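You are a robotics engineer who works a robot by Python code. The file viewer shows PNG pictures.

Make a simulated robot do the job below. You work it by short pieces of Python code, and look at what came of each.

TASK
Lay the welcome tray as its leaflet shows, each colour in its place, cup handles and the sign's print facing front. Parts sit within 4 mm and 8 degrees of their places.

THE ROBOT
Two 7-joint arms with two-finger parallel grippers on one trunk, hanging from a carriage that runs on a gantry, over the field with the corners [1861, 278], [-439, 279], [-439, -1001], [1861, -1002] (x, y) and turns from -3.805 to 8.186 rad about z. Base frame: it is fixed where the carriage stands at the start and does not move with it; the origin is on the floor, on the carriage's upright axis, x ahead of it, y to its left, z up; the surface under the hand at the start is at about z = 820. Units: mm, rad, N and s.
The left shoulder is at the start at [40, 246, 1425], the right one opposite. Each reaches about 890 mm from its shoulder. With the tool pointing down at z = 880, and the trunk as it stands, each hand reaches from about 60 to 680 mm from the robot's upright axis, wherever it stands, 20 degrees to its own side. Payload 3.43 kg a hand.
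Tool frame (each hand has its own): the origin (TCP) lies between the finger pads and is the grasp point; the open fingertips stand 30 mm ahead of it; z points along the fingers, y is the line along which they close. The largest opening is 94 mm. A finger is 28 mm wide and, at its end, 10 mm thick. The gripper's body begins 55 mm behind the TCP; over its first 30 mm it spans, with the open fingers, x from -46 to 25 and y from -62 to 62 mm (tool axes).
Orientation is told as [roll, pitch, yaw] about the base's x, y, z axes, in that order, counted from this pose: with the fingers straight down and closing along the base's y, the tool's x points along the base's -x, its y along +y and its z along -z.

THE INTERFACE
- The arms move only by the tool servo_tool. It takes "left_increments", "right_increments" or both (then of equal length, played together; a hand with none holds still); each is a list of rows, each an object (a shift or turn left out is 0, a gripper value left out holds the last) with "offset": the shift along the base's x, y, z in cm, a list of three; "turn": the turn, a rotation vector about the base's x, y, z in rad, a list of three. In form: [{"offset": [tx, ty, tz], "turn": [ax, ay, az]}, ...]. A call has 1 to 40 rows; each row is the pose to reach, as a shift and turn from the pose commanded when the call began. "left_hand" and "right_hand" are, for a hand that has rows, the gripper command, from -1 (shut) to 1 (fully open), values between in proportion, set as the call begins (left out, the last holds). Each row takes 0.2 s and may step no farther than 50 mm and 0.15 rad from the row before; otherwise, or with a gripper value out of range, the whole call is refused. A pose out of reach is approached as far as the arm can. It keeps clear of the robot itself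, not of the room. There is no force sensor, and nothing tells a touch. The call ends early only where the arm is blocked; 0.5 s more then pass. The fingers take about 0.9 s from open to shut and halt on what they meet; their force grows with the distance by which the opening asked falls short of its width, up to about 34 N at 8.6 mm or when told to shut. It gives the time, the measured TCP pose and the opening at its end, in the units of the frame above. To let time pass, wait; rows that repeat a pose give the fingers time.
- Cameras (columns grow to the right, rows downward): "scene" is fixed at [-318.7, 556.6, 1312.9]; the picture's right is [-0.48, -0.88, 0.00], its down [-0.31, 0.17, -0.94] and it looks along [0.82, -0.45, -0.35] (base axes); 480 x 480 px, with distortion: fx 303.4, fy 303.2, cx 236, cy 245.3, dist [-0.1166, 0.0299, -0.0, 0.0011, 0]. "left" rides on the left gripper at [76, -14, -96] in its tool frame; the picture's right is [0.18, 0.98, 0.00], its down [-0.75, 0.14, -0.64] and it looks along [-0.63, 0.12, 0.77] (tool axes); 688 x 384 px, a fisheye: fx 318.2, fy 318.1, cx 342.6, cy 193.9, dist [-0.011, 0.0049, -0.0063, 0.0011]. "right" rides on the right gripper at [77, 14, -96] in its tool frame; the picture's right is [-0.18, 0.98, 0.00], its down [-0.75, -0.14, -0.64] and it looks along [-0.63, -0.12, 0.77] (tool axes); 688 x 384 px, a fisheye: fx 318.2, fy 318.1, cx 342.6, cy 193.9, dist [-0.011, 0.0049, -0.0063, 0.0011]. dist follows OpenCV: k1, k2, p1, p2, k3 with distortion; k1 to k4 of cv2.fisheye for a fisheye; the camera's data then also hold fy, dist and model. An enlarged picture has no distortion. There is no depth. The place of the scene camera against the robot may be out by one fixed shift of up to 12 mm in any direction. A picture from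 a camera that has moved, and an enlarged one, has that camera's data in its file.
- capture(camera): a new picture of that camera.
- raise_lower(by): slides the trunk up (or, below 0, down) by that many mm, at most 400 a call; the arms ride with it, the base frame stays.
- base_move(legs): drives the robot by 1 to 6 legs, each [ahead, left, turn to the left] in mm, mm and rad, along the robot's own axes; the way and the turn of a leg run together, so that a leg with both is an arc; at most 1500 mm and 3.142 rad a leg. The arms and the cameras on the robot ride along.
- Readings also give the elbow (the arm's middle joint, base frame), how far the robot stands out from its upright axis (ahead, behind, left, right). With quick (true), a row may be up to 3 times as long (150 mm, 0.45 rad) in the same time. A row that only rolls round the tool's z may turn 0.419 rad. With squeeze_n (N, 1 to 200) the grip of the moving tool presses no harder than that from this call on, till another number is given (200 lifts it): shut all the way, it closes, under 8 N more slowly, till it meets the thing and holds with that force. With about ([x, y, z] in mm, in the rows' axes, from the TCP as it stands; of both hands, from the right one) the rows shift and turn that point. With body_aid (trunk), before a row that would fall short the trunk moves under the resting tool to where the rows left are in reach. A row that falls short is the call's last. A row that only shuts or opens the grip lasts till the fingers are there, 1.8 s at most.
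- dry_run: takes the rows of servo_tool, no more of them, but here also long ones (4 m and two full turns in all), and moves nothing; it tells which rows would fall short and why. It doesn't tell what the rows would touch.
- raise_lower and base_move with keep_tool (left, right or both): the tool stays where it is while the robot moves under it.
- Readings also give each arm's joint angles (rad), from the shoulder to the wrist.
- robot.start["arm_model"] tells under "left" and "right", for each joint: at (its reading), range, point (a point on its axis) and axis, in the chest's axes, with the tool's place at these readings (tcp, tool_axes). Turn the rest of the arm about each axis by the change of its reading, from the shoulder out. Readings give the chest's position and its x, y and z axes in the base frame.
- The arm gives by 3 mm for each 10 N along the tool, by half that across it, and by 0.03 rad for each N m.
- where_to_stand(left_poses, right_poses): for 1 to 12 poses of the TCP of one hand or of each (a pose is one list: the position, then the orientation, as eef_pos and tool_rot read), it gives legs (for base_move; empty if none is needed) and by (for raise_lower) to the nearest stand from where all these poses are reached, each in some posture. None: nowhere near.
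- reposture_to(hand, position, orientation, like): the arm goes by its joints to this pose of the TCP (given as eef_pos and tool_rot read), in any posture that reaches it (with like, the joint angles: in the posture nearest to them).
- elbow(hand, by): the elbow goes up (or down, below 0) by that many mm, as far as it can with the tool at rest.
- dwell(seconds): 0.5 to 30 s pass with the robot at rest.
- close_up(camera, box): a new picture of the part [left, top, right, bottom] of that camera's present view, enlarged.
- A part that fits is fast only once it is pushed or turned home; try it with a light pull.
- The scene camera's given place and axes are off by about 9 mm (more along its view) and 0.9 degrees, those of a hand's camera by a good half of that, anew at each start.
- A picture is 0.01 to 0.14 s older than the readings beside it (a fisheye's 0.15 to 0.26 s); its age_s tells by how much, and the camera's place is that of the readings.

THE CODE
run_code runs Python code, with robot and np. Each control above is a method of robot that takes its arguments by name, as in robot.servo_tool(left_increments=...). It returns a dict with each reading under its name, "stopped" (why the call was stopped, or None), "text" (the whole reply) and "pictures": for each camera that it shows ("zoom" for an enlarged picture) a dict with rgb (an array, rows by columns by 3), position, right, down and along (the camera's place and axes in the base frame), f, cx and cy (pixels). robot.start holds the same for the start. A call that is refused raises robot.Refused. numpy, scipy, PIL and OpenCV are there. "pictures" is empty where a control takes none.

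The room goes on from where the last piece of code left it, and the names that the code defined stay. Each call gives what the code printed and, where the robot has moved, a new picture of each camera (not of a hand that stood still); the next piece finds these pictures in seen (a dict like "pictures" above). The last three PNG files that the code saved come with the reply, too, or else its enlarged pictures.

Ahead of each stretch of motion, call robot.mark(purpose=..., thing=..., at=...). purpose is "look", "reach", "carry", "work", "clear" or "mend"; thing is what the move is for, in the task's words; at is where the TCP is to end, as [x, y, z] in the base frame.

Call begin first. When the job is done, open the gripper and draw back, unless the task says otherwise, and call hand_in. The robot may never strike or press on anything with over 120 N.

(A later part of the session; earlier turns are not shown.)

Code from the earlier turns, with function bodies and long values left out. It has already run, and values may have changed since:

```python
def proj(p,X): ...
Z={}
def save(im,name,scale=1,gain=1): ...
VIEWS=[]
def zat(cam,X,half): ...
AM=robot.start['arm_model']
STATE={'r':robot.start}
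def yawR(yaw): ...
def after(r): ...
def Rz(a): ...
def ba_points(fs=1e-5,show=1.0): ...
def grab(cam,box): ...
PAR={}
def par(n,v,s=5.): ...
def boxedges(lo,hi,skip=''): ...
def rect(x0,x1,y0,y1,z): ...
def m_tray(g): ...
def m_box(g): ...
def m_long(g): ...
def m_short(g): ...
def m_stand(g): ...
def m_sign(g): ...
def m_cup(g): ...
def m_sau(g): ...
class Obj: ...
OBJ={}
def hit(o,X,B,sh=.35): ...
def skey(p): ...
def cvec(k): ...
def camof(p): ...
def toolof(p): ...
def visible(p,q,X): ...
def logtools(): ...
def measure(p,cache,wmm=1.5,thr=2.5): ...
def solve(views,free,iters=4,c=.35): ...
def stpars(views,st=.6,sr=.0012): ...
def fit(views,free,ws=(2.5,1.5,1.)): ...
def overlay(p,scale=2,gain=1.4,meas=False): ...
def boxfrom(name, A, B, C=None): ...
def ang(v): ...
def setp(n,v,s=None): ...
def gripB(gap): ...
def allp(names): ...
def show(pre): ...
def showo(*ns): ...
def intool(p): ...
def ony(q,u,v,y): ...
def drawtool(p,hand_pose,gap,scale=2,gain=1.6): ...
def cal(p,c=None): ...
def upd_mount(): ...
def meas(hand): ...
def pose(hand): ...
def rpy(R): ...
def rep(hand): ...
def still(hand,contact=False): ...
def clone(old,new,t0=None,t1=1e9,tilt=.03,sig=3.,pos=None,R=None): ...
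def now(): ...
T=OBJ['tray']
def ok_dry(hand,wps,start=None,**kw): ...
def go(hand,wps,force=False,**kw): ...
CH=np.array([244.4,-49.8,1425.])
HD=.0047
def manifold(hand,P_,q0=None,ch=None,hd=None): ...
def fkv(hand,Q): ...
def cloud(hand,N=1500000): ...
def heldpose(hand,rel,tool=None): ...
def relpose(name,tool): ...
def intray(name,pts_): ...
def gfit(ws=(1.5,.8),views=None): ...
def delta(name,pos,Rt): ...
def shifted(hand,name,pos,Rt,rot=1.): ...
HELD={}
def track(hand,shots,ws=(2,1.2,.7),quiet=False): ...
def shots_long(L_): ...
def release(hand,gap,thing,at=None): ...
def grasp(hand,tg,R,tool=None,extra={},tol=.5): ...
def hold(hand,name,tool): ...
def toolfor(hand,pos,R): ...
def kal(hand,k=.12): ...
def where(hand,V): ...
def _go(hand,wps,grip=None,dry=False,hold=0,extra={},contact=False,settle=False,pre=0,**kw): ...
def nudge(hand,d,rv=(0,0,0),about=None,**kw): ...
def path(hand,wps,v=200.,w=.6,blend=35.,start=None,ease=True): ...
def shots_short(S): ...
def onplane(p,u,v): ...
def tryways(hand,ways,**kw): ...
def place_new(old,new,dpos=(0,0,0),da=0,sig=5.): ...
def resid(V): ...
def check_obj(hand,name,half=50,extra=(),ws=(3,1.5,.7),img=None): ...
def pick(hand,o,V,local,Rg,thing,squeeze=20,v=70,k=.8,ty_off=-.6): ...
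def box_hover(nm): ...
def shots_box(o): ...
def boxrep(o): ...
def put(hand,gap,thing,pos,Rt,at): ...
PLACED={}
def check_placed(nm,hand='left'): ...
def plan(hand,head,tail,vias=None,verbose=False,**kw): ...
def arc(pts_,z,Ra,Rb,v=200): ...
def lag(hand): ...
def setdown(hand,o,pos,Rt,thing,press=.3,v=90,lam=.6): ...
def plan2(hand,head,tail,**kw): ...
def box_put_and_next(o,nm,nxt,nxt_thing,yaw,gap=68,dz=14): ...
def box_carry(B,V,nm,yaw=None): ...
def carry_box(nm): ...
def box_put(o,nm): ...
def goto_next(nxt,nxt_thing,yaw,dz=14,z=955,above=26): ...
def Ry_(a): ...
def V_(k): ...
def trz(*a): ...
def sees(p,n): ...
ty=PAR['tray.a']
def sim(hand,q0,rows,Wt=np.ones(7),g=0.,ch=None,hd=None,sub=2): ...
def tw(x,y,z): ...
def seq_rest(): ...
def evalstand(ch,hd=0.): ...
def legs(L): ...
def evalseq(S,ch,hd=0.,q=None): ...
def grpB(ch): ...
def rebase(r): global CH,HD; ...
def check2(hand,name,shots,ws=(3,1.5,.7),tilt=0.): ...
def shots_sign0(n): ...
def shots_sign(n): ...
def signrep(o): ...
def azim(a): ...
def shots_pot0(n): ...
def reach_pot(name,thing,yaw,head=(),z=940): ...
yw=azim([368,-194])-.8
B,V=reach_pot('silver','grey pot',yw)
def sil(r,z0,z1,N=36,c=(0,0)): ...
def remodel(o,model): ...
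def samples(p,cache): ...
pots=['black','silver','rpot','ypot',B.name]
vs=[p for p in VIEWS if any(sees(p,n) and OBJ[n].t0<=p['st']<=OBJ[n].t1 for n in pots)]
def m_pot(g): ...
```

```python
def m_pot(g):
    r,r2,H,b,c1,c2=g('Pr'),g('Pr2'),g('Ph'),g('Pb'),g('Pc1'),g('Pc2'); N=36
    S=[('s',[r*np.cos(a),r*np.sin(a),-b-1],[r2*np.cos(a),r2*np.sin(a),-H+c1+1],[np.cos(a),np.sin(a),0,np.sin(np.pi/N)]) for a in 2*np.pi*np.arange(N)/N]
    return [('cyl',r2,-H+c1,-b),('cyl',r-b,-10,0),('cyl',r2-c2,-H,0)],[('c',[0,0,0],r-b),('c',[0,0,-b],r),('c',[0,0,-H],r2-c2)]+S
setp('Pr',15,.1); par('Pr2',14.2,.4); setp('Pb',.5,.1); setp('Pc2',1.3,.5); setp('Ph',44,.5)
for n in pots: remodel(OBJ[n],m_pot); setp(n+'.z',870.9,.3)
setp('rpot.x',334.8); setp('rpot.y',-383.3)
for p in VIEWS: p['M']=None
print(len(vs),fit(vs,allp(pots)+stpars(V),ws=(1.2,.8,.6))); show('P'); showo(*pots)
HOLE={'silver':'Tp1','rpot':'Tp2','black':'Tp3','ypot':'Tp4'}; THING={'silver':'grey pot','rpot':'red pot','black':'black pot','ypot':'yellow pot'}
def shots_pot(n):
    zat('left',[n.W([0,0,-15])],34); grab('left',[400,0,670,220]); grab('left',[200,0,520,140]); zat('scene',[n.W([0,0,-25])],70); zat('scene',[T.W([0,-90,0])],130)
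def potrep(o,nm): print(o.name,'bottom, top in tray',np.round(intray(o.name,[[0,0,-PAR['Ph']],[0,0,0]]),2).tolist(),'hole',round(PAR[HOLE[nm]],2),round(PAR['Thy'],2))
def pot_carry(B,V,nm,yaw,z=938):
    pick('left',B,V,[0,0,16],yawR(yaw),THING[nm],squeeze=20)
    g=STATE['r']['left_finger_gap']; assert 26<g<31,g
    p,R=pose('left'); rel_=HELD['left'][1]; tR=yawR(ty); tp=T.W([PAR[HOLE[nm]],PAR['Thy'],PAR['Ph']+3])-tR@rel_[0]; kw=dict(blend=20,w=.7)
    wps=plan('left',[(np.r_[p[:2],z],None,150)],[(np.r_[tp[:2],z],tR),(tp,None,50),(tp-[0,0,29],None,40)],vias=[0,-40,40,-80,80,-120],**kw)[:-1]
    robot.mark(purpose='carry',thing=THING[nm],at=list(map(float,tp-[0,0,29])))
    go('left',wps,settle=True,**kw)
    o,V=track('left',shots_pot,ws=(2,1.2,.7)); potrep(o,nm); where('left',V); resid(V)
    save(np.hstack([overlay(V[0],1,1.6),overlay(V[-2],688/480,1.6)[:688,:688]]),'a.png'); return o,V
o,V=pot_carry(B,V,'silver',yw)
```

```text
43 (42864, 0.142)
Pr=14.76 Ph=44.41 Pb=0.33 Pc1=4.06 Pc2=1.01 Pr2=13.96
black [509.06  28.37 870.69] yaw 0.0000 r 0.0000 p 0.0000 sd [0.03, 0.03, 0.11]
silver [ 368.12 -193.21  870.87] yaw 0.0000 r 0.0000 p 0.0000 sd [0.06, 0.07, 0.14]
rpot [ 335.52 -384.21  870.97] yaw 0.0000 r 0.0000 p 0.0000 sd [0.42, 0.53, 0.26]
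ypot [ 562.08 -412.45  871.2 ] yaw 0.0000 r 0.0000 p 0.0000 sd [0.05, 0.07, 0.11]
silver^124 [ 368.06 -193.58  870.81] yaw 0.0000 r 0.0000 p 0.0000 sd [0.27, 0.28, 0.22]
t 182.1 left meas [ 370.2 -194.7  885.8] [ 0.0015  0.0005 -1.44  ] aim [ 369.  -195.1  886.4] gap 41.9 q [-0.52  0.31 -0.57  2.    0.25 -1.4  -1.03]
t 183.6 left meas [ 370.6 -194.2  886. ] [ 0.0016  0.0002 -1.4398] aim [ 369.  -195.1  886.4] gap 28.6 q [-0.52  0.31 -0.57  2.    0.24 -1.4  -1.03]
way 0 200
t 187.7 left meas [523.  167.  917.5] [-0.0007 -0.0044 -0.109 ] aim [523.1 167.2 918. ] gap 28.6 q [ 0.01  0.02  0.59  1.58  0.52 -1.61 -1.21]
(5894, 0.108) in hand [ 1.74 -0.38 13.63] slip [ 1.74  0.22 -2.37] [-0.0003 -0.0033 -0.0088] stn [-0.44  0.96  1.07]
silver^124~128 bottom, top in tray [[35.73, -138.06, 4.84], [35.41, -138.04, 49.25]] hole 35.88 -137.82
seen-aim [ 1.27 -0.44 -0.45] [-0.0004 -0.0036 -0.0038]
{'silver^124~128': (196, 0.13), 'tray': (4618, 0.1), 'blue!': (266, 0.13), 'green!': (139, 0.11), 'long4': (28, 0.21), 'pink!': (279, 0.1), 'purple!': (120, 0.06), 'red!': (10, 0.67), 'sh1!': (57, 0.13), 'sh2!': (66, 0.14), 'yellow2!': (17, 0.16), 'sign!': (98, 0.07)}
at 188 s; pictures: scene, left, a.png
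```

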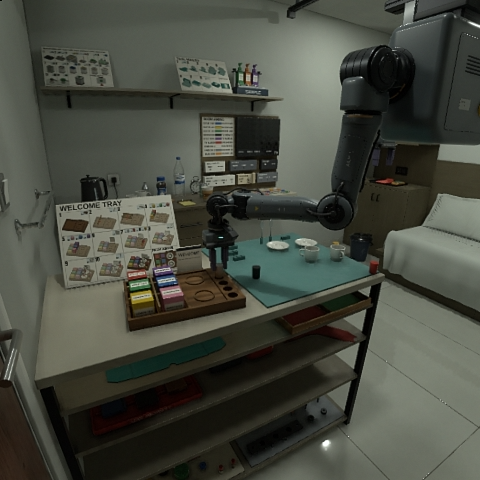

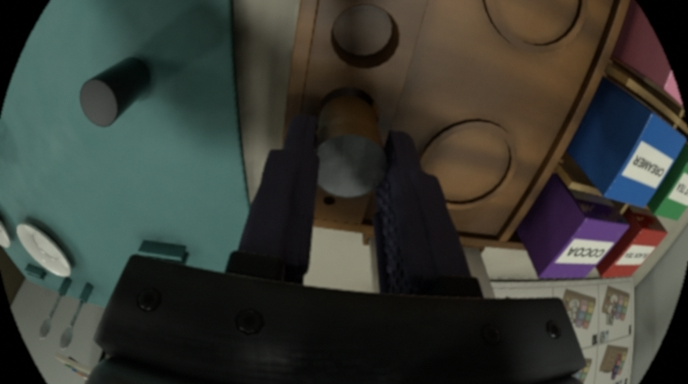

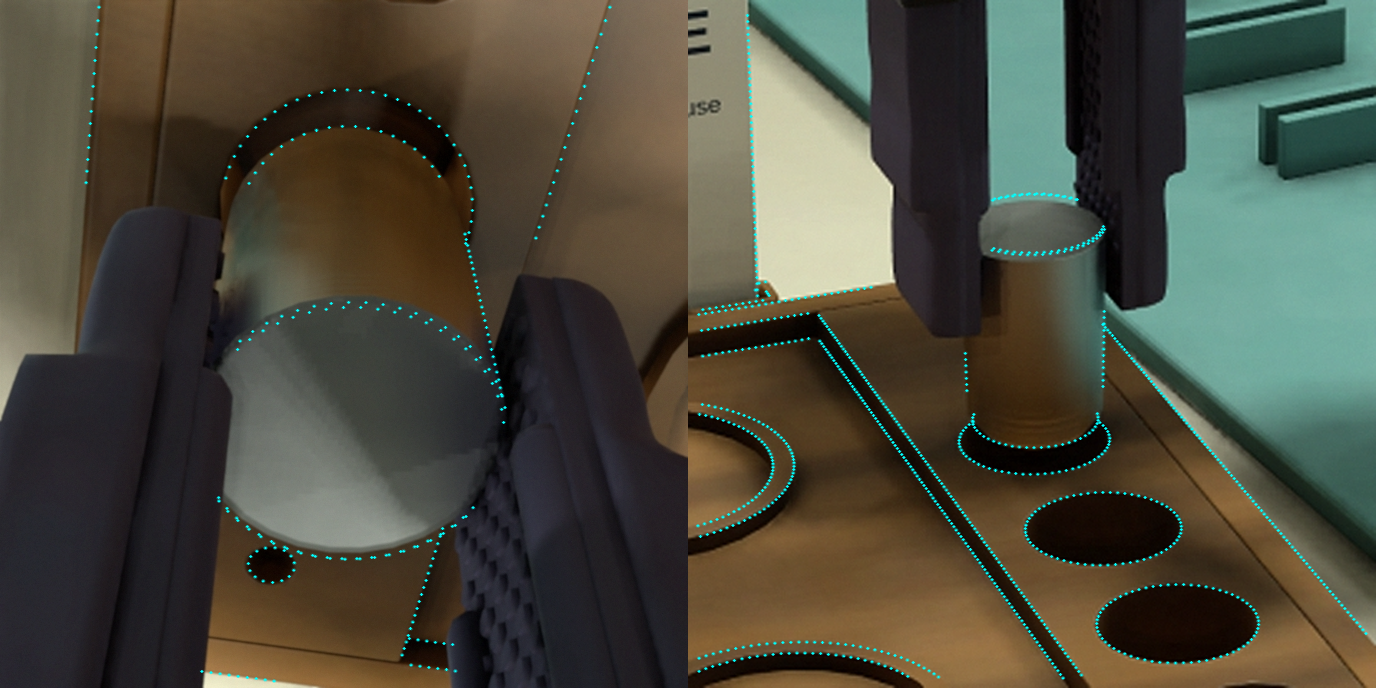

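```python
def pot_insert(o,nm,lam=.3):
    b=intray(o.name,[[0,0,-PAR['Ph']]])[0]; e,_=lag('left'); d=Rz(ty)@[PAR[HOLE[nm]]-b[0],PAR['Thy']-b[1],0]+lam*e*[1,1,0]; p,R=pose('left'); dz=b[2]+25.7+.3
    robot.mark(purpose='work',thing=THING[nm],at=list(map(float,p+d-[0,0,dz])))
    go('left',[(p+d-[0,0,2],None,10),(p+d-[0,0,12],None,25),(p+d-[0,0,dz],None,35)],blend=10,settle=True,contact=True,ease=False)
    o,V=track('left',shots_pot,ws=(2,1.2,.7)); potrep(o,nm); where('left',V)
    save(np.hstack([overlay(V[0],1,1.6),overlay(V[-2],688/480,1.6)[:688,:688]]),'a.png',.75); return o,V
o,V=pot_insert(o,'silver')
```

```text
t 189.7 left meas [524.4 167.5 888.3] [-0.0024 -0.0048 -0.1103] aim [523.6 167.3 887.1] gap 28.6 q [ 0.04 -0.    0.64  1.49  0.49 -1.52 -1.23]
(4610, 0.112) in hand [ 2.11 -0.28 13.96] slip [0.37 0.1  0.33] [ 0.0038 -0.0068  0.0016] stn [ 0.    0.75 -0.33]
silver^124~130 bottom, top in tray [[36.37, -137.48, -24.69], [35.75, -137.23, 19.72]] hole 35.88 -137.82
seen-aim [1.46 0.18 1.18] [-0.0018 -0.0035 -0.0048]
at 190 s; pictures: scene, left, a.png
```

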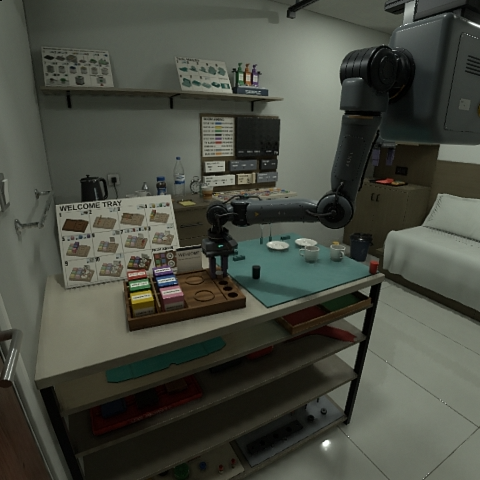

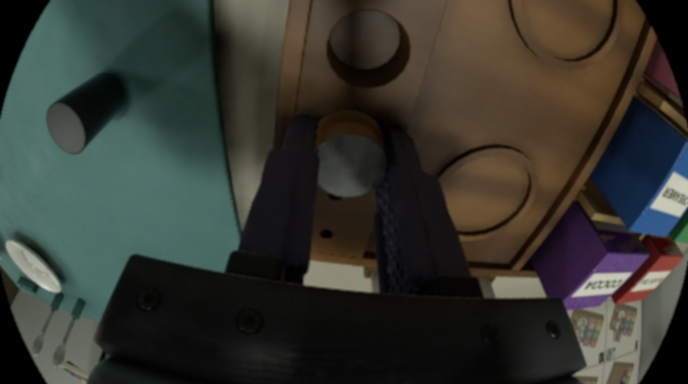

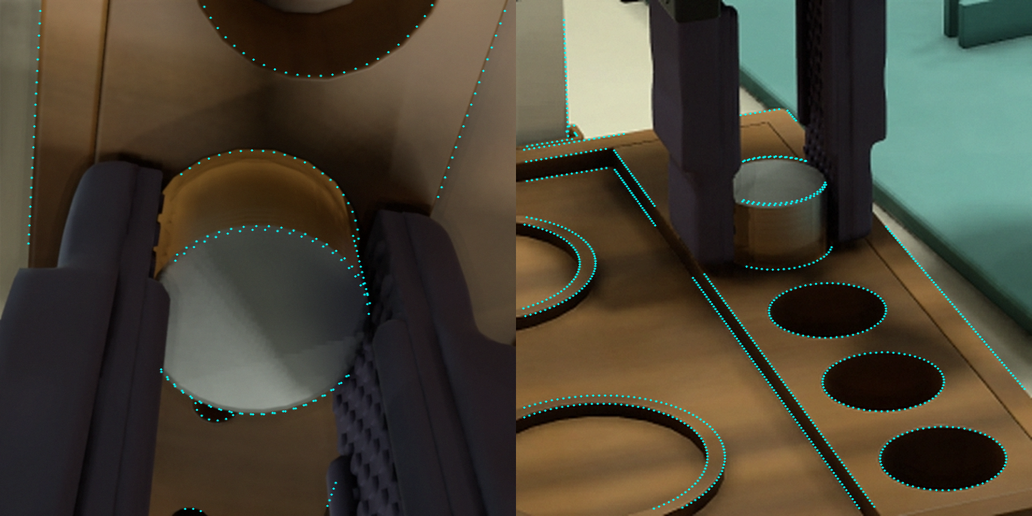

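```python
def pot_release(nm):
    p,R=pose('left'); pos=T.W([PAR[HOLE[nm]],PAR['Thy'],18.5])
    PLACED[nm]=put('left',42,THING[nm],pos,np.eye(3),p+[0,0,45]); PLACED[nm].pp=PLACED[nm].pp[:3]
    return [(np.r_[p[:2],935],None,130)]
def pot_placed(nm):
    n=PLACED[nm]; zat('scene',[n.W([0,0,-10])],60); V=[p for p in VIEWS if p['st']>=n.t0 and sees(p,n.name)]
    for k in 'xy': setp(n.name+'.'+k,PAR[n.name+'.'+k],.6)
    fit(V,n.pp,ws=(2,1,.7)); print(nm,'top in tray',np.round(intray(n.name,[[0,0,0]])[0],2))
hd_=pot_release('silver'); yw=azim([335,-384])-.8; print(yw)
B,V=reach_pot('rpot','red pot',yw,hd_); pot_placed('silver')
```

```text
t 190.5 left meas [525.4 166.5 887. ] [-0.0013 -0.0042 -0.1024] aim [523.6 167.3 887.1] gap 42.9 q [ 0.05 -0.    0.65  1.49  0.49 -1.51 -1.23]
-2.009690722386527
way 0 200
t 195.6 left meas [ 336.1 -385.8  908.4] [ 0.002   0.002  -2.0077] aim [ 335.6 -384.4  908.9] gap 42.9 q [-0.07  0.2  -1.2   1.79  0.03 -1.58 -0.82]
rpot^133 (197, 0.176) moved [-0.25 -0.21 -0.64] [0. 0. 0.]
{'rpot^133': (197, 0.18)}
seen-aim [ 1.24 -1.1  -0.31] [ 0.0033 -0.0027  0.0024]
silver top in tray [  35.9  -137.38   16.1 ]
at 196 s; pictures: scene, left, a.png
```

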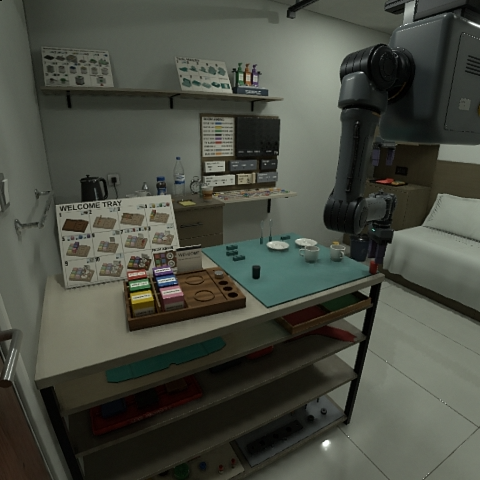

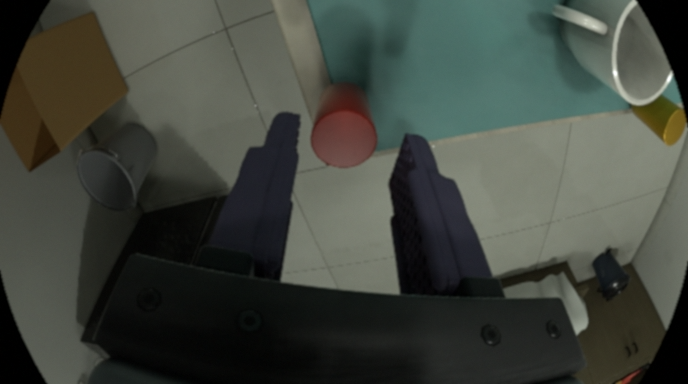

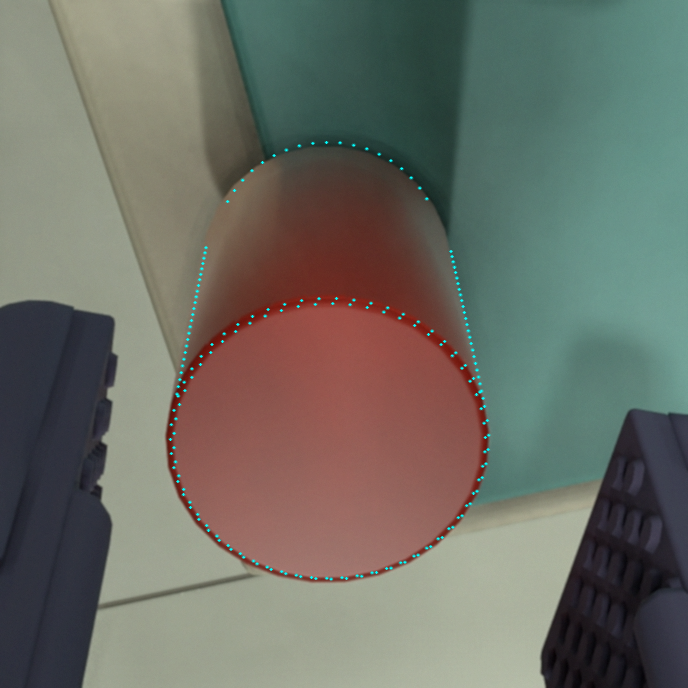

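```python
import inspect
print(pose('left'))
```

```text
(array([ 335.6035587 , -384.41906956,  908.88088869]), array([[ 0.42473094,  0.90531958,  0.00030435],
       [ 0.9053196 , -0.42473099,  0.00010972],
       [ 0.0002286 ,  0.00022894, -0.99999995]]))
at 196 s; pictures: none, as the robot has not moved
```

```python
print(B.name, B.pose()[0], yw)
o,V=pot_carry(B,V,'rpot',yw)
```

```text
rpot^133 [ 335.27369613 -384.42253338  870.32853091] -2.009690722386527
t 196.4 left meas [ 333.4 -383.8  886.2] [ 0.0024  0.0029 -2.0073] aim [ 334.9 -383.7  886.6] gap 42.9 q [-0.07  0.19 -1.2   1.73  0.03 -1.52 -0.81]
t 197.7 left meas [ 333.4 -384.1  886.4] [ 0.0015 -0.0052 -2.0076] aim [ 334.9 -383.7  886.6] gap 28.5 q [-0.08  0.19 -1.19  1.73  0.02 -1.51 -0.82]
way 0 200
t 202.7 left meas [482.  171.8 917.3] [-0.0014 -0.004  -0.1113] aim [481.5 171.7 917.9] gap 28.5 q [-0.06 -0.02  0.66  1.67  0.53 -1.61 -1.3 ]
(5540, 0.116) in hand [ 0.57 -0.11 14.21] slip [ 0.57  0.49 -1.79] [ 0.0086 -0.0171  0.0275] stn [ 0.24  0.28 -0.2 ]
rpot^133~137 bottom, top in tray [[-4.46, -136.92, 4.59], [-5.39, -136.47, 48.98]] hole -6.1 -137.82
seen-aim [ 1.15  0.85 -0.11] [-0.0011 -0.0034 -0.0047]
{'rpot^133~137': (204, 0.17), 'tray': (4281, 0.12), 'blue!': (270, 0.11), 'green!': (86, 0.13), 'long4': (7, 0.2), 'pink!': (332, 0.07), 'sh1!': (40, 0.11), 'sh2!': (139, 0.07), 'yellow2!': (56, 0.11), 'purple!': (71, 0.04), 'sign!': (52, 0.1), 'silver!': (2, 0.16)}
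at 203 s; pictures: scene, left, a.png
```

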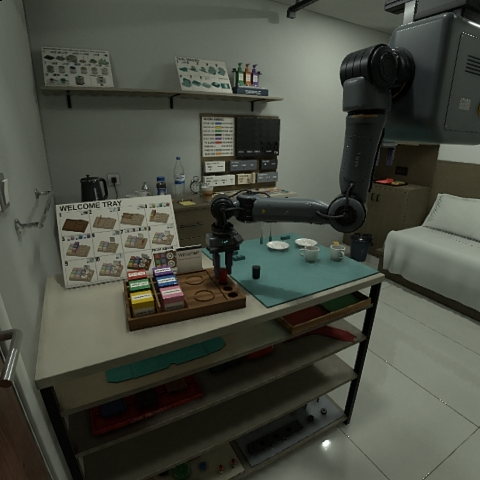

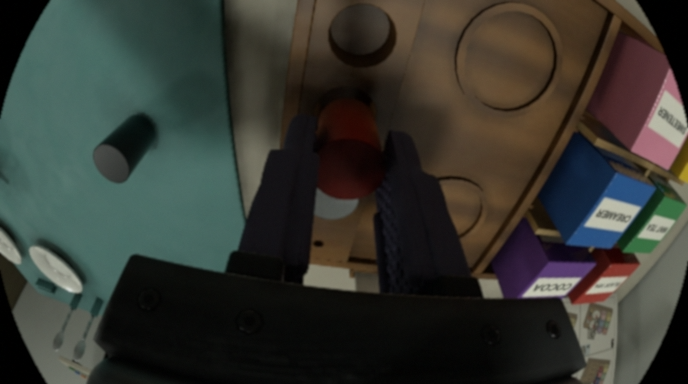

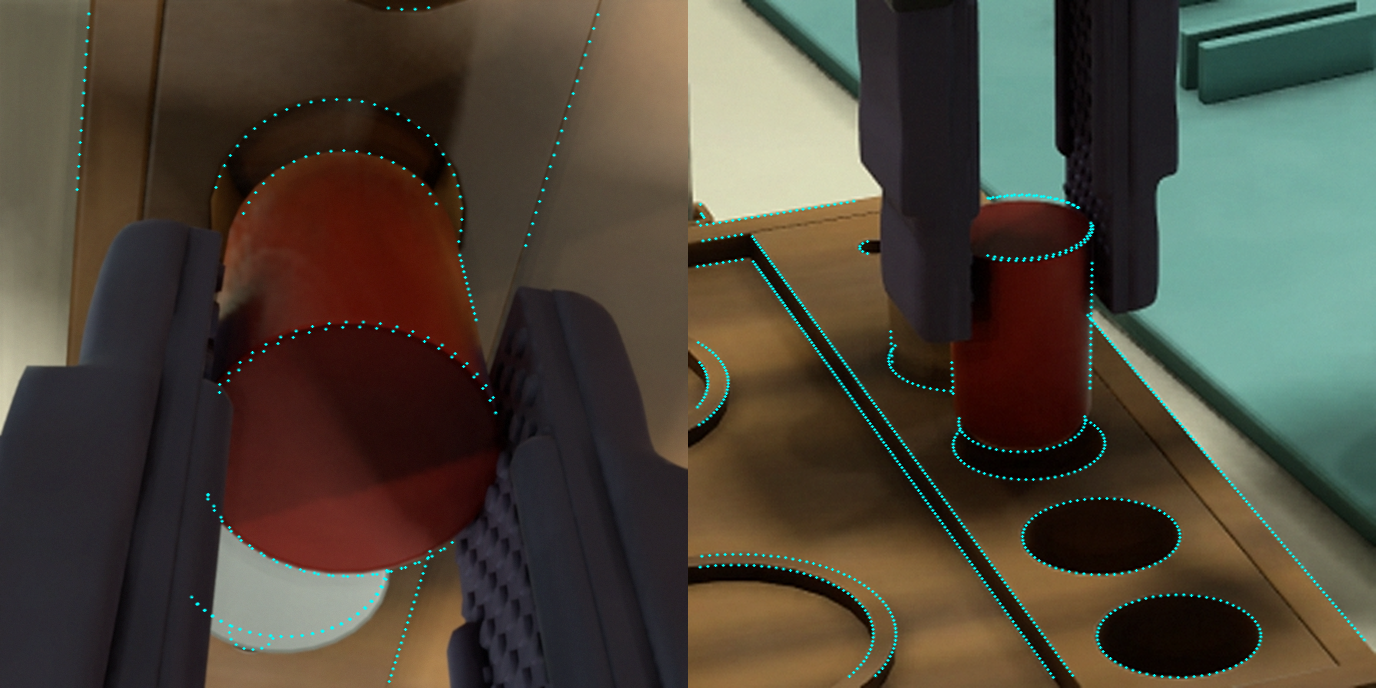

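```python
n=OBJ['silver!']; print(n.pp,[PAR[k] for k in n.pp], intray('silver!',[[0,0,0]]), PAR['Ph'])
p=zat('left',[n.W([0,0,0])],25); save(overlay(p,1,1.6),'a.png')
```

```text
['silver!.x', 'silver!.y', 'silver!.z'] [np.float64(523.1562225318667), np.float64(167.0469399651692), np.float64(870.7404139121477)] [[  35.89895676 -137.38252463   16.10416096]] 44.411138396993266
at 203 s; pictures: a.png
```

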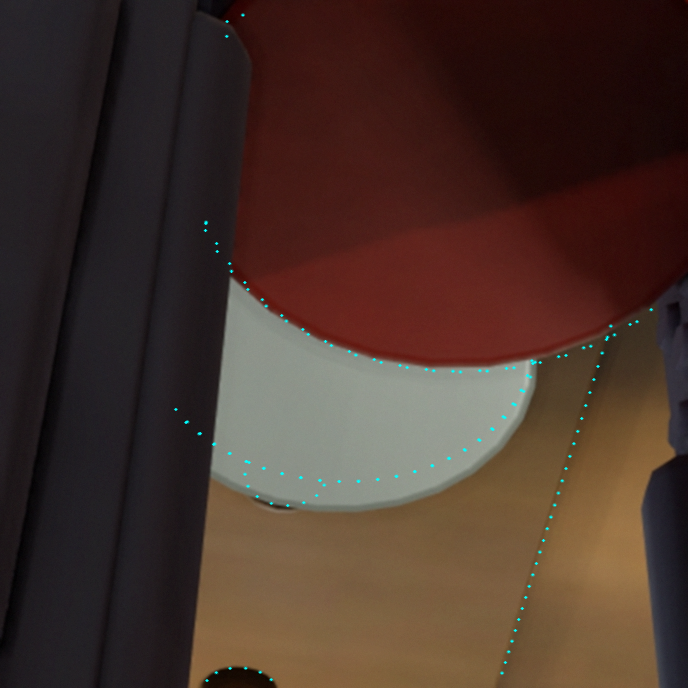

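```python
setp('silver!.z',854.64+18.7,1.)
V2=[p for p in VIEWS if p['st']>=n.t0 and sees(p,n.name)]
print(fit(V2,n.pp,ws=(1.5,1,.7)), intray('silver!',[[0,0,0]]))
o,V=pot_insert(o,'rpot')
```

```text
(6297, 0.114) [[  35.91632142 -137.31406331   18.42473191]]
t 204.7 left meas [481.9 171.6 887.9] [-0.0005 -0.0039 -0.102 ] aim [480.1 171.2 887.4] gap 28.5 q [-0.02 -0.05  0.72  1.58  0.51 -1.52 -1.31]
(4596, 0.102) in hand [-0.14  0.21 15.89] slip [-0.72  0.32  1.68] [ 0.0008 -0.0037 -0.0022] stn [ 1.28 -0.13 -0.99]
rpot^133~139 bottom, top in tray [[-4.69, -136.71, -26.39], [-5.77, -136.21, 18.0]] hole -6.1 -137.82
seen-aim [1.34 1.43 1.17] [-0.0014 -0.003   0.0045]
at 205 s; pictures: scene, left, a.png
```

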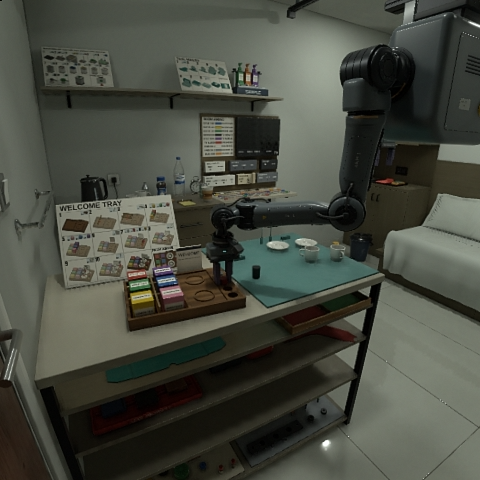

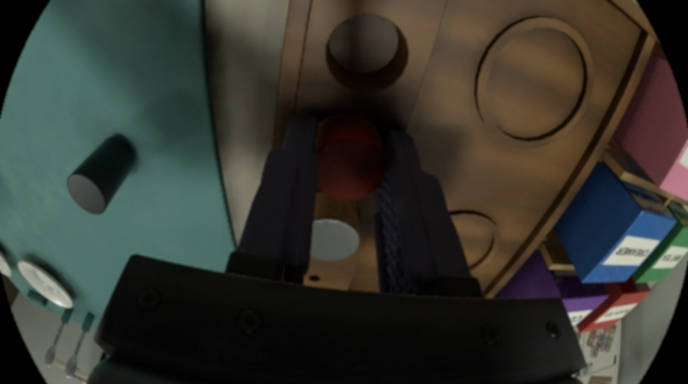

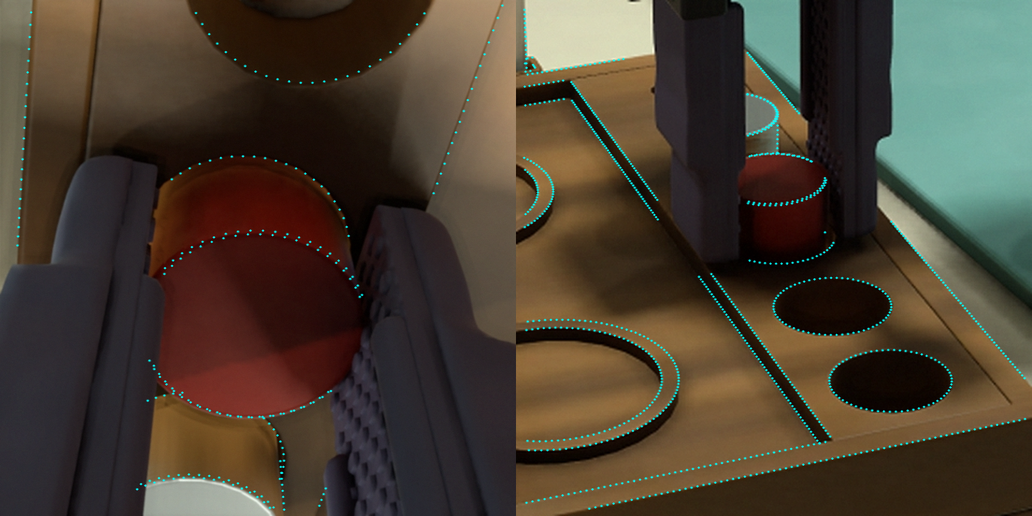

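```python
hd_=pot_release('rpot'); yw=azim([509,28])-.8; print(yw)
B,V=reach_pot('black','black pot',yw,hd_); pot_placed('rpot')
```

```text
t 205.5 left meas [482. 172. 887.] [ 0.0003 -0.0034 -0.1015] aim [480.1 171.2 887.4] gap 41.5 q [-0.02 -0.05  0.72  1.58  0.51 -1.52 -1.32]
-0.4257925239633054
way 0 200
t 208.4 left meas [508.8  29.3 909. ] [ 0.0003 -0.0008 -0.4189] aim [509.   28.5 908.7] gap 41.5 q [-0.22 -0.06  0.27  1.81  0.47 -1.58 -1.15]
black^142 (441, 0.132) moved [ 0.23 -0.32 -0.46] [0. 0. 0.]
{'black^142': (177, 0.13), 'tray': (264, 0.13)}
seen-aim [-0.14  0.81  0.23] [0.0003 0.0012 0.0056]
rpot top in tray [  -5.81 -136.93   18.08]
at 208 s; pictures: scene, left, a.png
```

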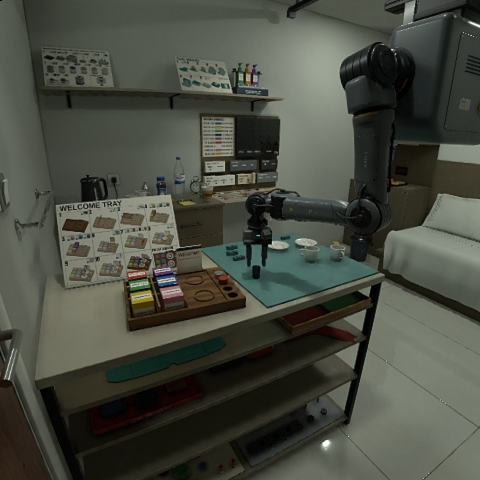

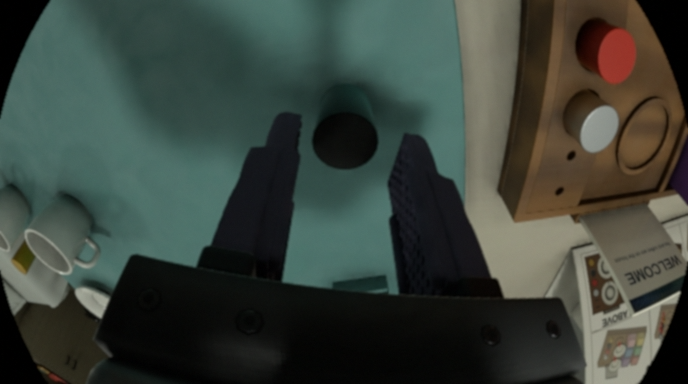

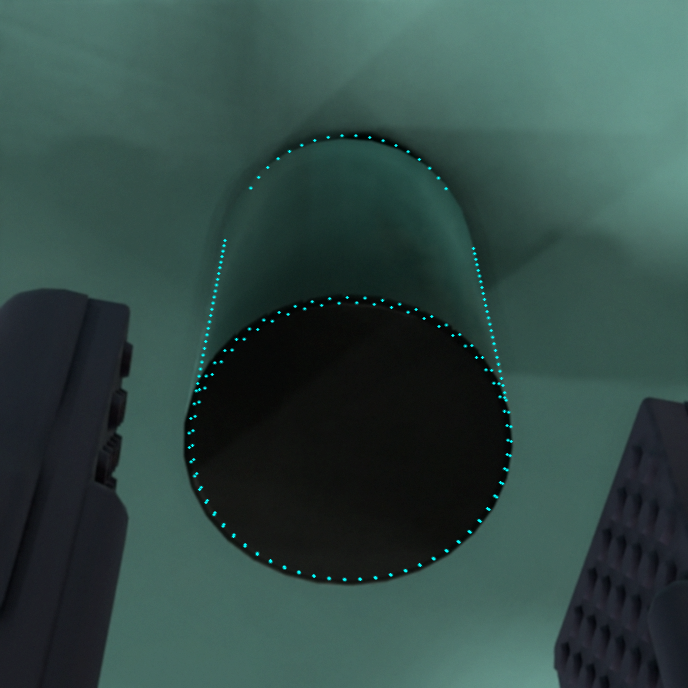

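```python
o,V=pot_carry(B,V,'black',yw)
```

```text
t 209.1 left meas [509.8  29.1 885.1] [-0.     -0.0029 -0.4301] aim [509.6  27.9 886. ] gap 41.5 q [-0.2  -0.09  0.3   1.73  0.44 -1.51 -1.17]
t 210.1 left meas [510.2  28.9 885. ] [ 0.     -0.0018 -0.4309] aim [509.6  27.9 886. ] gap 28.5 q [-0.2  -0.09  0.3   1.73  0.44 -1.51 -1.17]
way 0 200
t 213.0 left meas [439.7 175.1 916.1] [ 0.0007  0.0011 -0.1097] aim [439.7 175.9 917.8] gap 28.5 q [-0.12 -0.08  0.74  1.74  0.53 -1.61 -1.37]
(5129, 0.112) in hand [ 1.27 -0.6  12.98] slip [ 1.27 -0.   -3.02] [-0.01   -0.0225 -0.0065] stn [ 0.53 -0.22 -0.07]
black^142~146 bottom, top in tray [[-47.49, -138.1, 4.52], [-48.42, -138.58, 48.92]] hole -48.05 -137.82
seen-aim [ 0.9  -0.64 -1.25] [ 0.0008  0.0013 -0.0036]
{'black^142~146': (180, 0.12), 'rpot!': (8, 0.13), 'tray': (3980, 0.11), 'blue!': (109, 0.08), 'long4': (14, 0.21), 'pink!': (458, 0.12), 'sh2!': (66, 0.15), 'yellow2!': (158, 0.1), 'silver!': (17, 0.17), 'purple!': (70, 0.05), 'sh1!': (4, 0.12), 'sign!': (65, 0.16)}
at 213 s; pictures: scene, left, a.png
```

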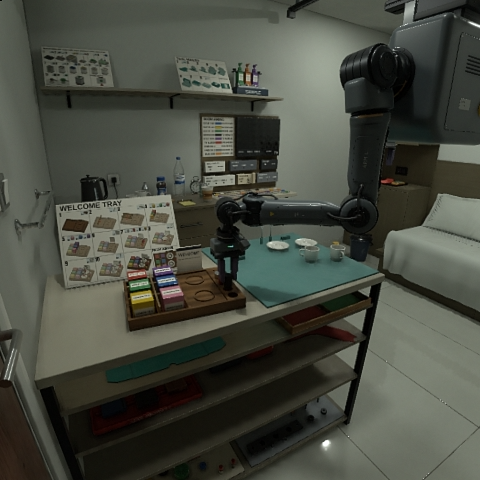

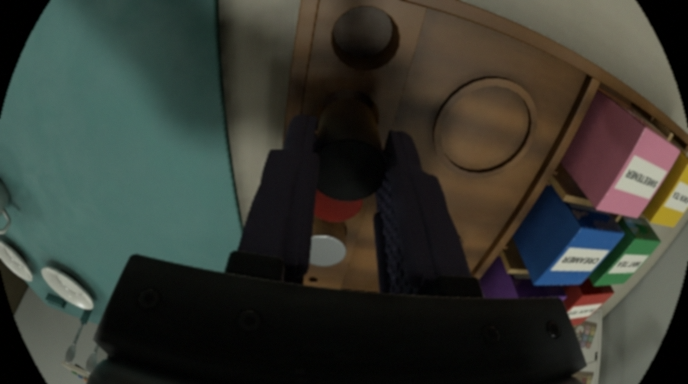

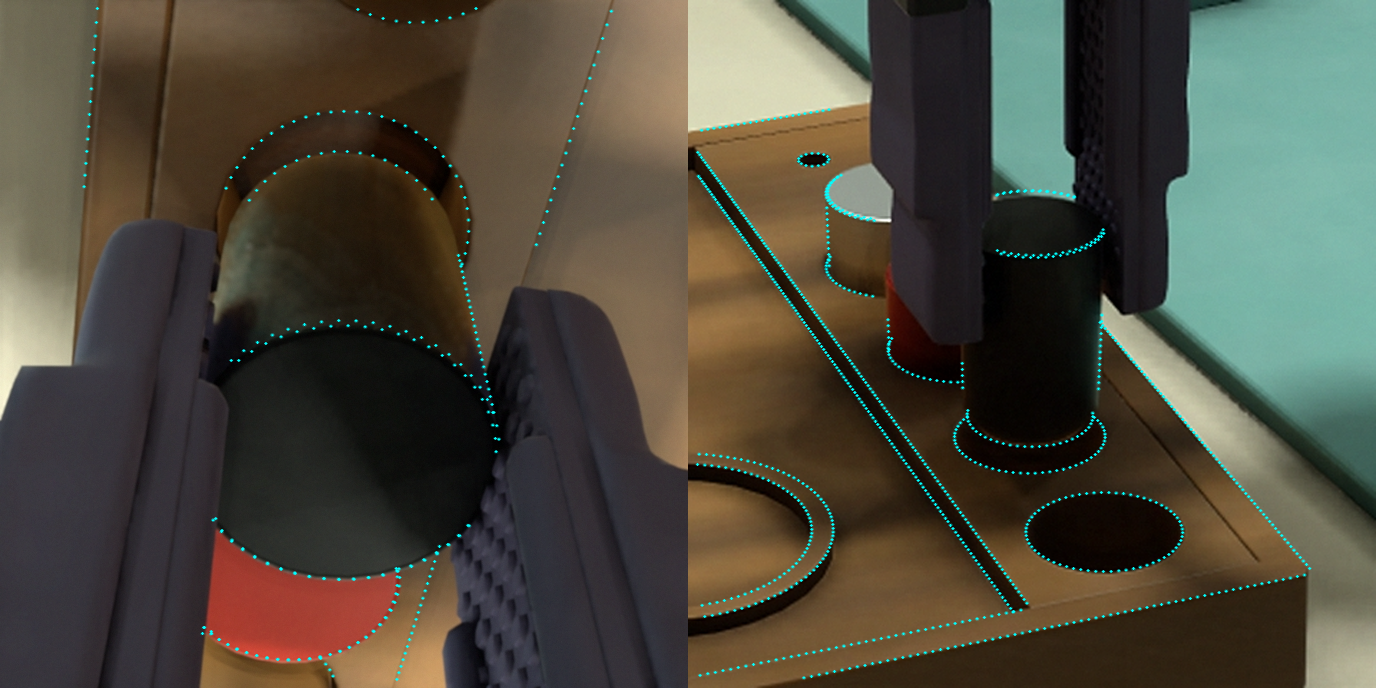

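```python
o,V=pot_insert(o,'black')
```

```text
t 214.9 left meas [440.5 176.7 887.2] [ 0.0002  0.0006 -0.1099] aim [439.4 176.  887.3] gap 28.5 q [-0.07 -0.1   0.8   1.65  0.5  -1.52 -1.4 ]
(3967, 0.098) in hand [ 0.55 -0.62 13.84] slip [-0.72 -0.02  0.85] [-0.0238 -0.0111 -0.0014] stn [ 0.15  0.39 -1.34]
black^142~148 bottom, top in tray [[-46.82, -135.56, -25.48], [-48.24, -137.03, 18.89]] hole -48.05 -137.82
seen-aim [0.66 0.87 0.09] [-0.0007  0.0015 -0.0039]
at 215 s; pictures: scene, left, a.png
```

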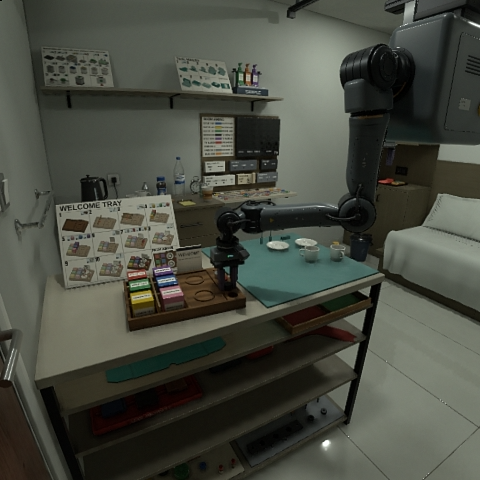

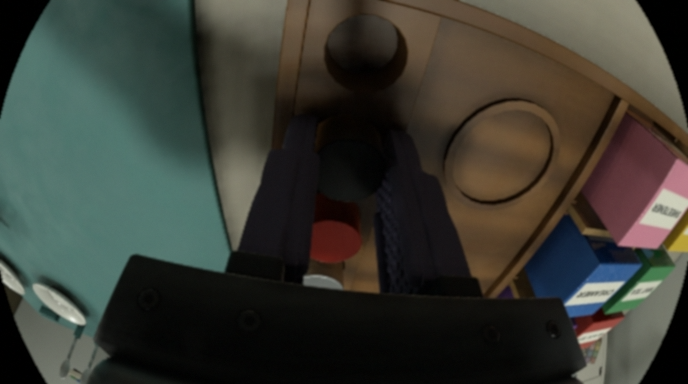

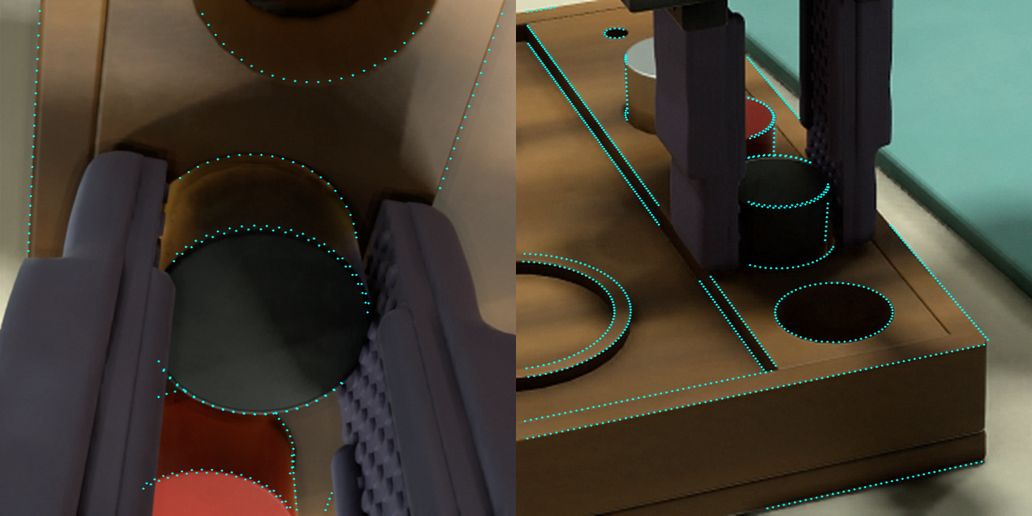

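```python
hd_=pot_release('black'); yw=azim([562,-412])-.8; print(yw)
B,V=reach_pot('ypot','yellow pot',yw,[(np.r_[hd_[0][0][:2],945],None,130)],z=948); pot_placed('black')
```

```text
t 215.7 left meas [440.6 176.6 887.5] [ 0.0003  0.0011 -0.1055] aim [439.4 176.  887.3] gap 41.6 q [-0.07 -0.1   0.8   1.65  0.5  -1.52 -1.4 ]
-1.5662979528383754
Traceback (most recent call last):
  File "code106", line 3, in <module>
    B,V=reach_pot('ypot','yellow pot',yw,[(np.r_[hd_[0][0][:2],945],None,130)],z=948); pot_placed('black')
        ~~~~~~~~~^^^^^^^^^^^^^^^^^^^^^^^^^^^^^^^^^^^^^^^^^^^^^^^^^^^^^^^^^^^^^^^^^^^^
  File "code93", line 9, in reach_pot
    wps=plan('left',list(head),tail+[(tg,None,60)],vias=[0,40,-40,80,-80,120],**kw)[:-1]
        ~~~~^^^^^^^^^^^^^^^^^^^^^^^^^^^^^^^^^^^^^^^^^^^^^^^^^^^^^^^^^^^^^^^^^^^^^^^
  File "code65", line 19, in plan
    raise RuntimeError('no way: '+t)
RuntimeError: no way: left hand would fall short: row 27, 28, 29, 30, 31, 32, 33 (row 27: the arm would meet the robot's body; short by 6.0 mm and 0.017 rad; another posture of the arm reaches the last pose; with body_aid the robot looks for a place from which the rows are in reach)
at 216 s; pictures: scene, left
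```

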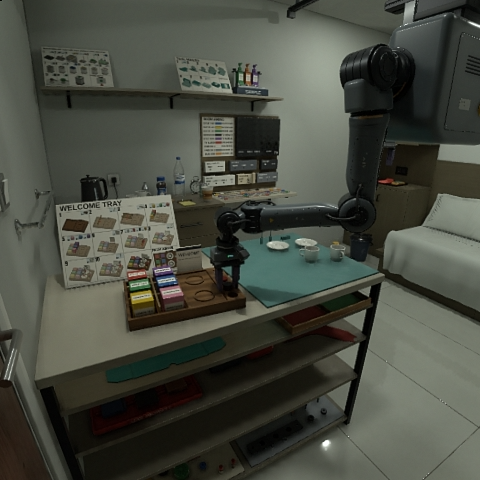

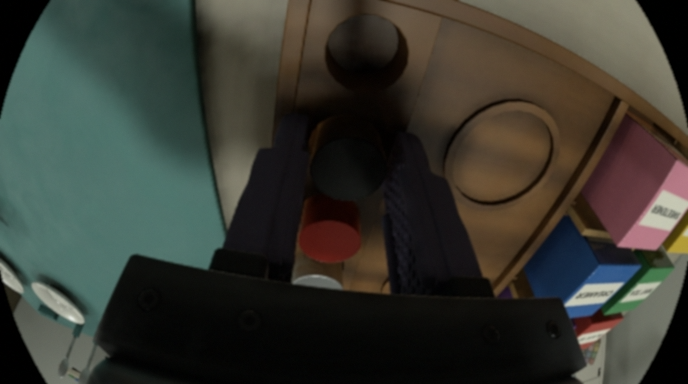

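```python
p,R=pose('left'); tg=OBJ['ypot'].W([0,0,16]); tp=T.W([PAR['Tp4'],PAR['Thy'],63])
print(CH,HD,STATE['r']['left_joint angles'])
for y in (-1.2,-1.4,-1.57,-1.75,-1.9,-2.1,-2.3,-2.5):
    S=[(np.r_[p[:2],940],None),(np.r_[tg[:2],940],yawR(y)),(tg,None),(np.r_[tg[:2],962],None),(np.r_[tp[:2],962],yawR(ty)),(tp-[0,0,30],None)]
    w_,out,q=evalseq(S,CH,HD)
    ok,t=ok_dry('left',[(np.r_[p[:2],940],None,130),(np.r_[tg[:2],940],yawR(y),200),(tg,None,70)],blend=20,w=.7)
    print(y,w_,out,np.round(q,2),ok,t[:120])
```

```text
[ 178.9 -330.2 1464.4] -0.012500598949053133 [-0.07, -0.103, 0.796, 1.651, 0.504, -1.522, -1.396]
-1.2 0.04 ['0.2:j2 0.06', '0.4:j8 0.04'] [-0.08 -0.15  0.87  1.7   0.69 -1.52 -1.66] False left hand would fall short: row 18, 19, 20, 21, 22, 23 (row 18: the arm would meet the robot's body; short by 6.0 mm and
-1.4 0.07 [] [-0.08 -0.15  0.88  1.7   0.67 -1.52 -1.65] False left hand would fall short: row 19, 20, 21, 22, 23 (row 19: the arm would meet the robot's body; short by 15.0 mm and 0.
-1.57 0.08 [] [-0.08 -0.16  0.88  1.7   0.65 -1.52 -1.63] False left hand would fall short: row 19, 20, 21, 22, 23 (row 19: the arm would meet the robot's body; short by 14.0 mm and 0.
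-1.75 0.08 [] [-0.09 -0.16  0.88  1.7   0.64 -1.52 -1.62] False left hand would fall short: row 19, 20, 21, 22, 23 (row 19: the arm would meet the robot's body; short by 13.0 mm and 0.
-1.9 0.09 [] [-0.09 -0.16  0.88  1.7   0.63 -1.52 -1.61] False left hand would fall short: row 19, 20, 21, 22, 23 (row 19: the arm would meet the robot's body; short by 14.0 mm and 0.
-2.1 0.09 [] [-0.09 -0.16  0.88  1.71  0.61 -1.52 -1.6 ] False left hand would fall short: row 19, 20, 21, 22, 23 (row 19: the arm would meet the robot's body; short by 14.0 mm and 0.
-2.3 0.1 [] [-0.09 -0.16  0.88  1.71  0.6  -1.52 -1.58] False left hand would fall short: row 20, 21, 22, 23, 24 (row 20: the arm would meet the robot's body; short by 12.0 mm and 0.
-2.5 0.1 [] [-0.09 -0.16  0.89  1.71  0.58 -1.52 -1.57] False left hand would fall short: row 21, 22, 23, 24, 25 (row 21: the arm would meet the robot's body; short by 8.0 mm and 0.0
at 216 s; pictures: scene
```

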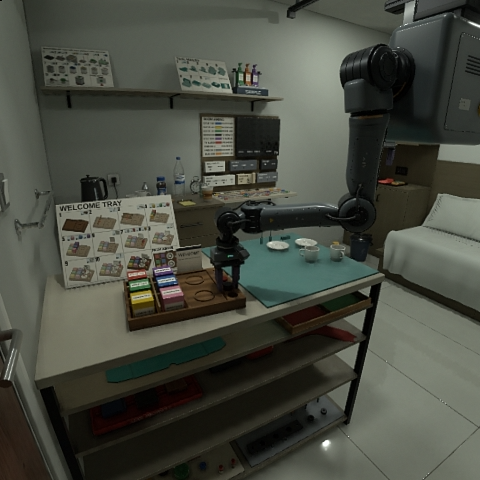

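```python
q0=np.array(STATE['r']['left_joint angles'])
wps=[(np.r_[p[:2],940],None,130),(np.r_[tg[:2],940],yawR(-1.57),200),(tg,None,70)]
rows=path('left',wps,blend=20,w=.7); s=sim('left',q0,rows)
for i in range(0,len(rows)): print(i+1,np.round(np.array(rows[i]['offset'])*10+p),np.round(s[i],2))
print(robot.dry_run(left_increments=rows)['text'])
print(AM['left']['range'])
```

```text
1 [439. 176. 901.] [-0.09 -0.09  0.77  1.69  0.52 -1.56 -1.38  0.  ]
2 [439. 176. 926.] [-0.13 -0.06  0.73  1.77  0.53 -1.64 -1.36  0.  ]
3 [443. 159. 940.] [-0.17 -0.06  0.67  1.84  0.54 -1.68 -1.33  0.  ]
4 [451. 120. 940.] [-0.23 -0.08  0.55  1.9   0.52 -1.67 -1.31  0.  ]
5 [459.  82. 940.] [-0.28 -0.08  0.44  1.94  0.51 -1.66 -1.27  0.  ]
6 [467.  44. 940.] [-0.33 -0.06  0.31  1.97  0.5  -1.65 -1.23  0.  ]
7 [475.   6. 940.] [-0.36 -0.03  0.18  1.99  0.48 -1.65 -1.17  0.  ]
8 [483. -32. 940.] [-0.36  0.02  0.05  2.    0.47 -1.65 -1.11  0.  ]
9 [491. -70. 940.] [-0.35  0.07 -0.08  1.99  0.45 -1.65 -1.05  0.  ]
10 [ 499. -108.  940.] [-0.32  0.11 -0.21  1.98  0.43 -1.65 -1.    0.  ]
11 [ 507. -147.  940.] [-0.26  0.13 -0.33  1.94  0.41 -1.66 -0.95  0.  ]
12 [ 515. -185.  940.] [-0.2   0.14 -0.43  1.9   0.38 -1.67 -0.92  0.  ]
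13 [ 523. -223.  940.] [-0.13  0.12 -0.52  1.85  0.36 -1.67 -0.9   0.  ]
14 [ 530. -261.  940.] [-0.07  0.09 -0.6   1.78  0.33 -1.68 -0.9   0.  ]
15 [ 538. -299.  940.] [-0.    0.04 -0.67  1.7   0.3  -1.67 -0.9   0.  ]
16 [ 546. -337.  940.] [ 0.06 -0.02 -0.72  1.61  0.26 -1.67 -0.91  0.  ]
17 [ 554. -375.  940.] [ 0.12 -0.09 -0.76  1.5   0.23 -1.65 -0.94  0.  ]
18 [ 561. -408.  938.] [ 0.17 -0.15 -0.78  1.39  0.2  -1.62 -0.96  0.  ]
19 [ 562. -412.  926.] [ 0.18 -0.17 -0.77  1.34  0.19 -1.58 -0.96  0.  ]
20 [ 562. -412.  912.] [ 0.17 -0.18 -0.76  1.3   0.19 -1.54 -0.96  0.  ]
21 [ 562. -412.  899.] [ 0.18 -0.18 -0.76  1.25  0.19 -1.5  -0.97  0.  ]
22 [ 562. -412.  891.] [ 0.18 -0.19 -0.75  1.22  0.18 -1.48 -0.97  0.  ]
23 [ 562. -412.  887.] [ 0.18 -0.19 -0.75  1.21  0.18 -1.47 -0.97  0.  ]
left hand would fall short: row 19, 20, 21, 22, 23 (row 19: the arm would meet the robot's body; short by 14.0 mm and 0.017 rad; another posture of the arm reaches the last pose; with body_aid the robot looks for a place from which the rows are in reach)
[[-1.15192, 2.96706], [-0.40143, 2.56563], [-2.56563, 2.56563], [0.03491, 2.51327], [-1.46608, 1.46608], [-2.00713, 2.00713], [-3.00197, 3.00197]]
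at 216 s; pictures: scene
```

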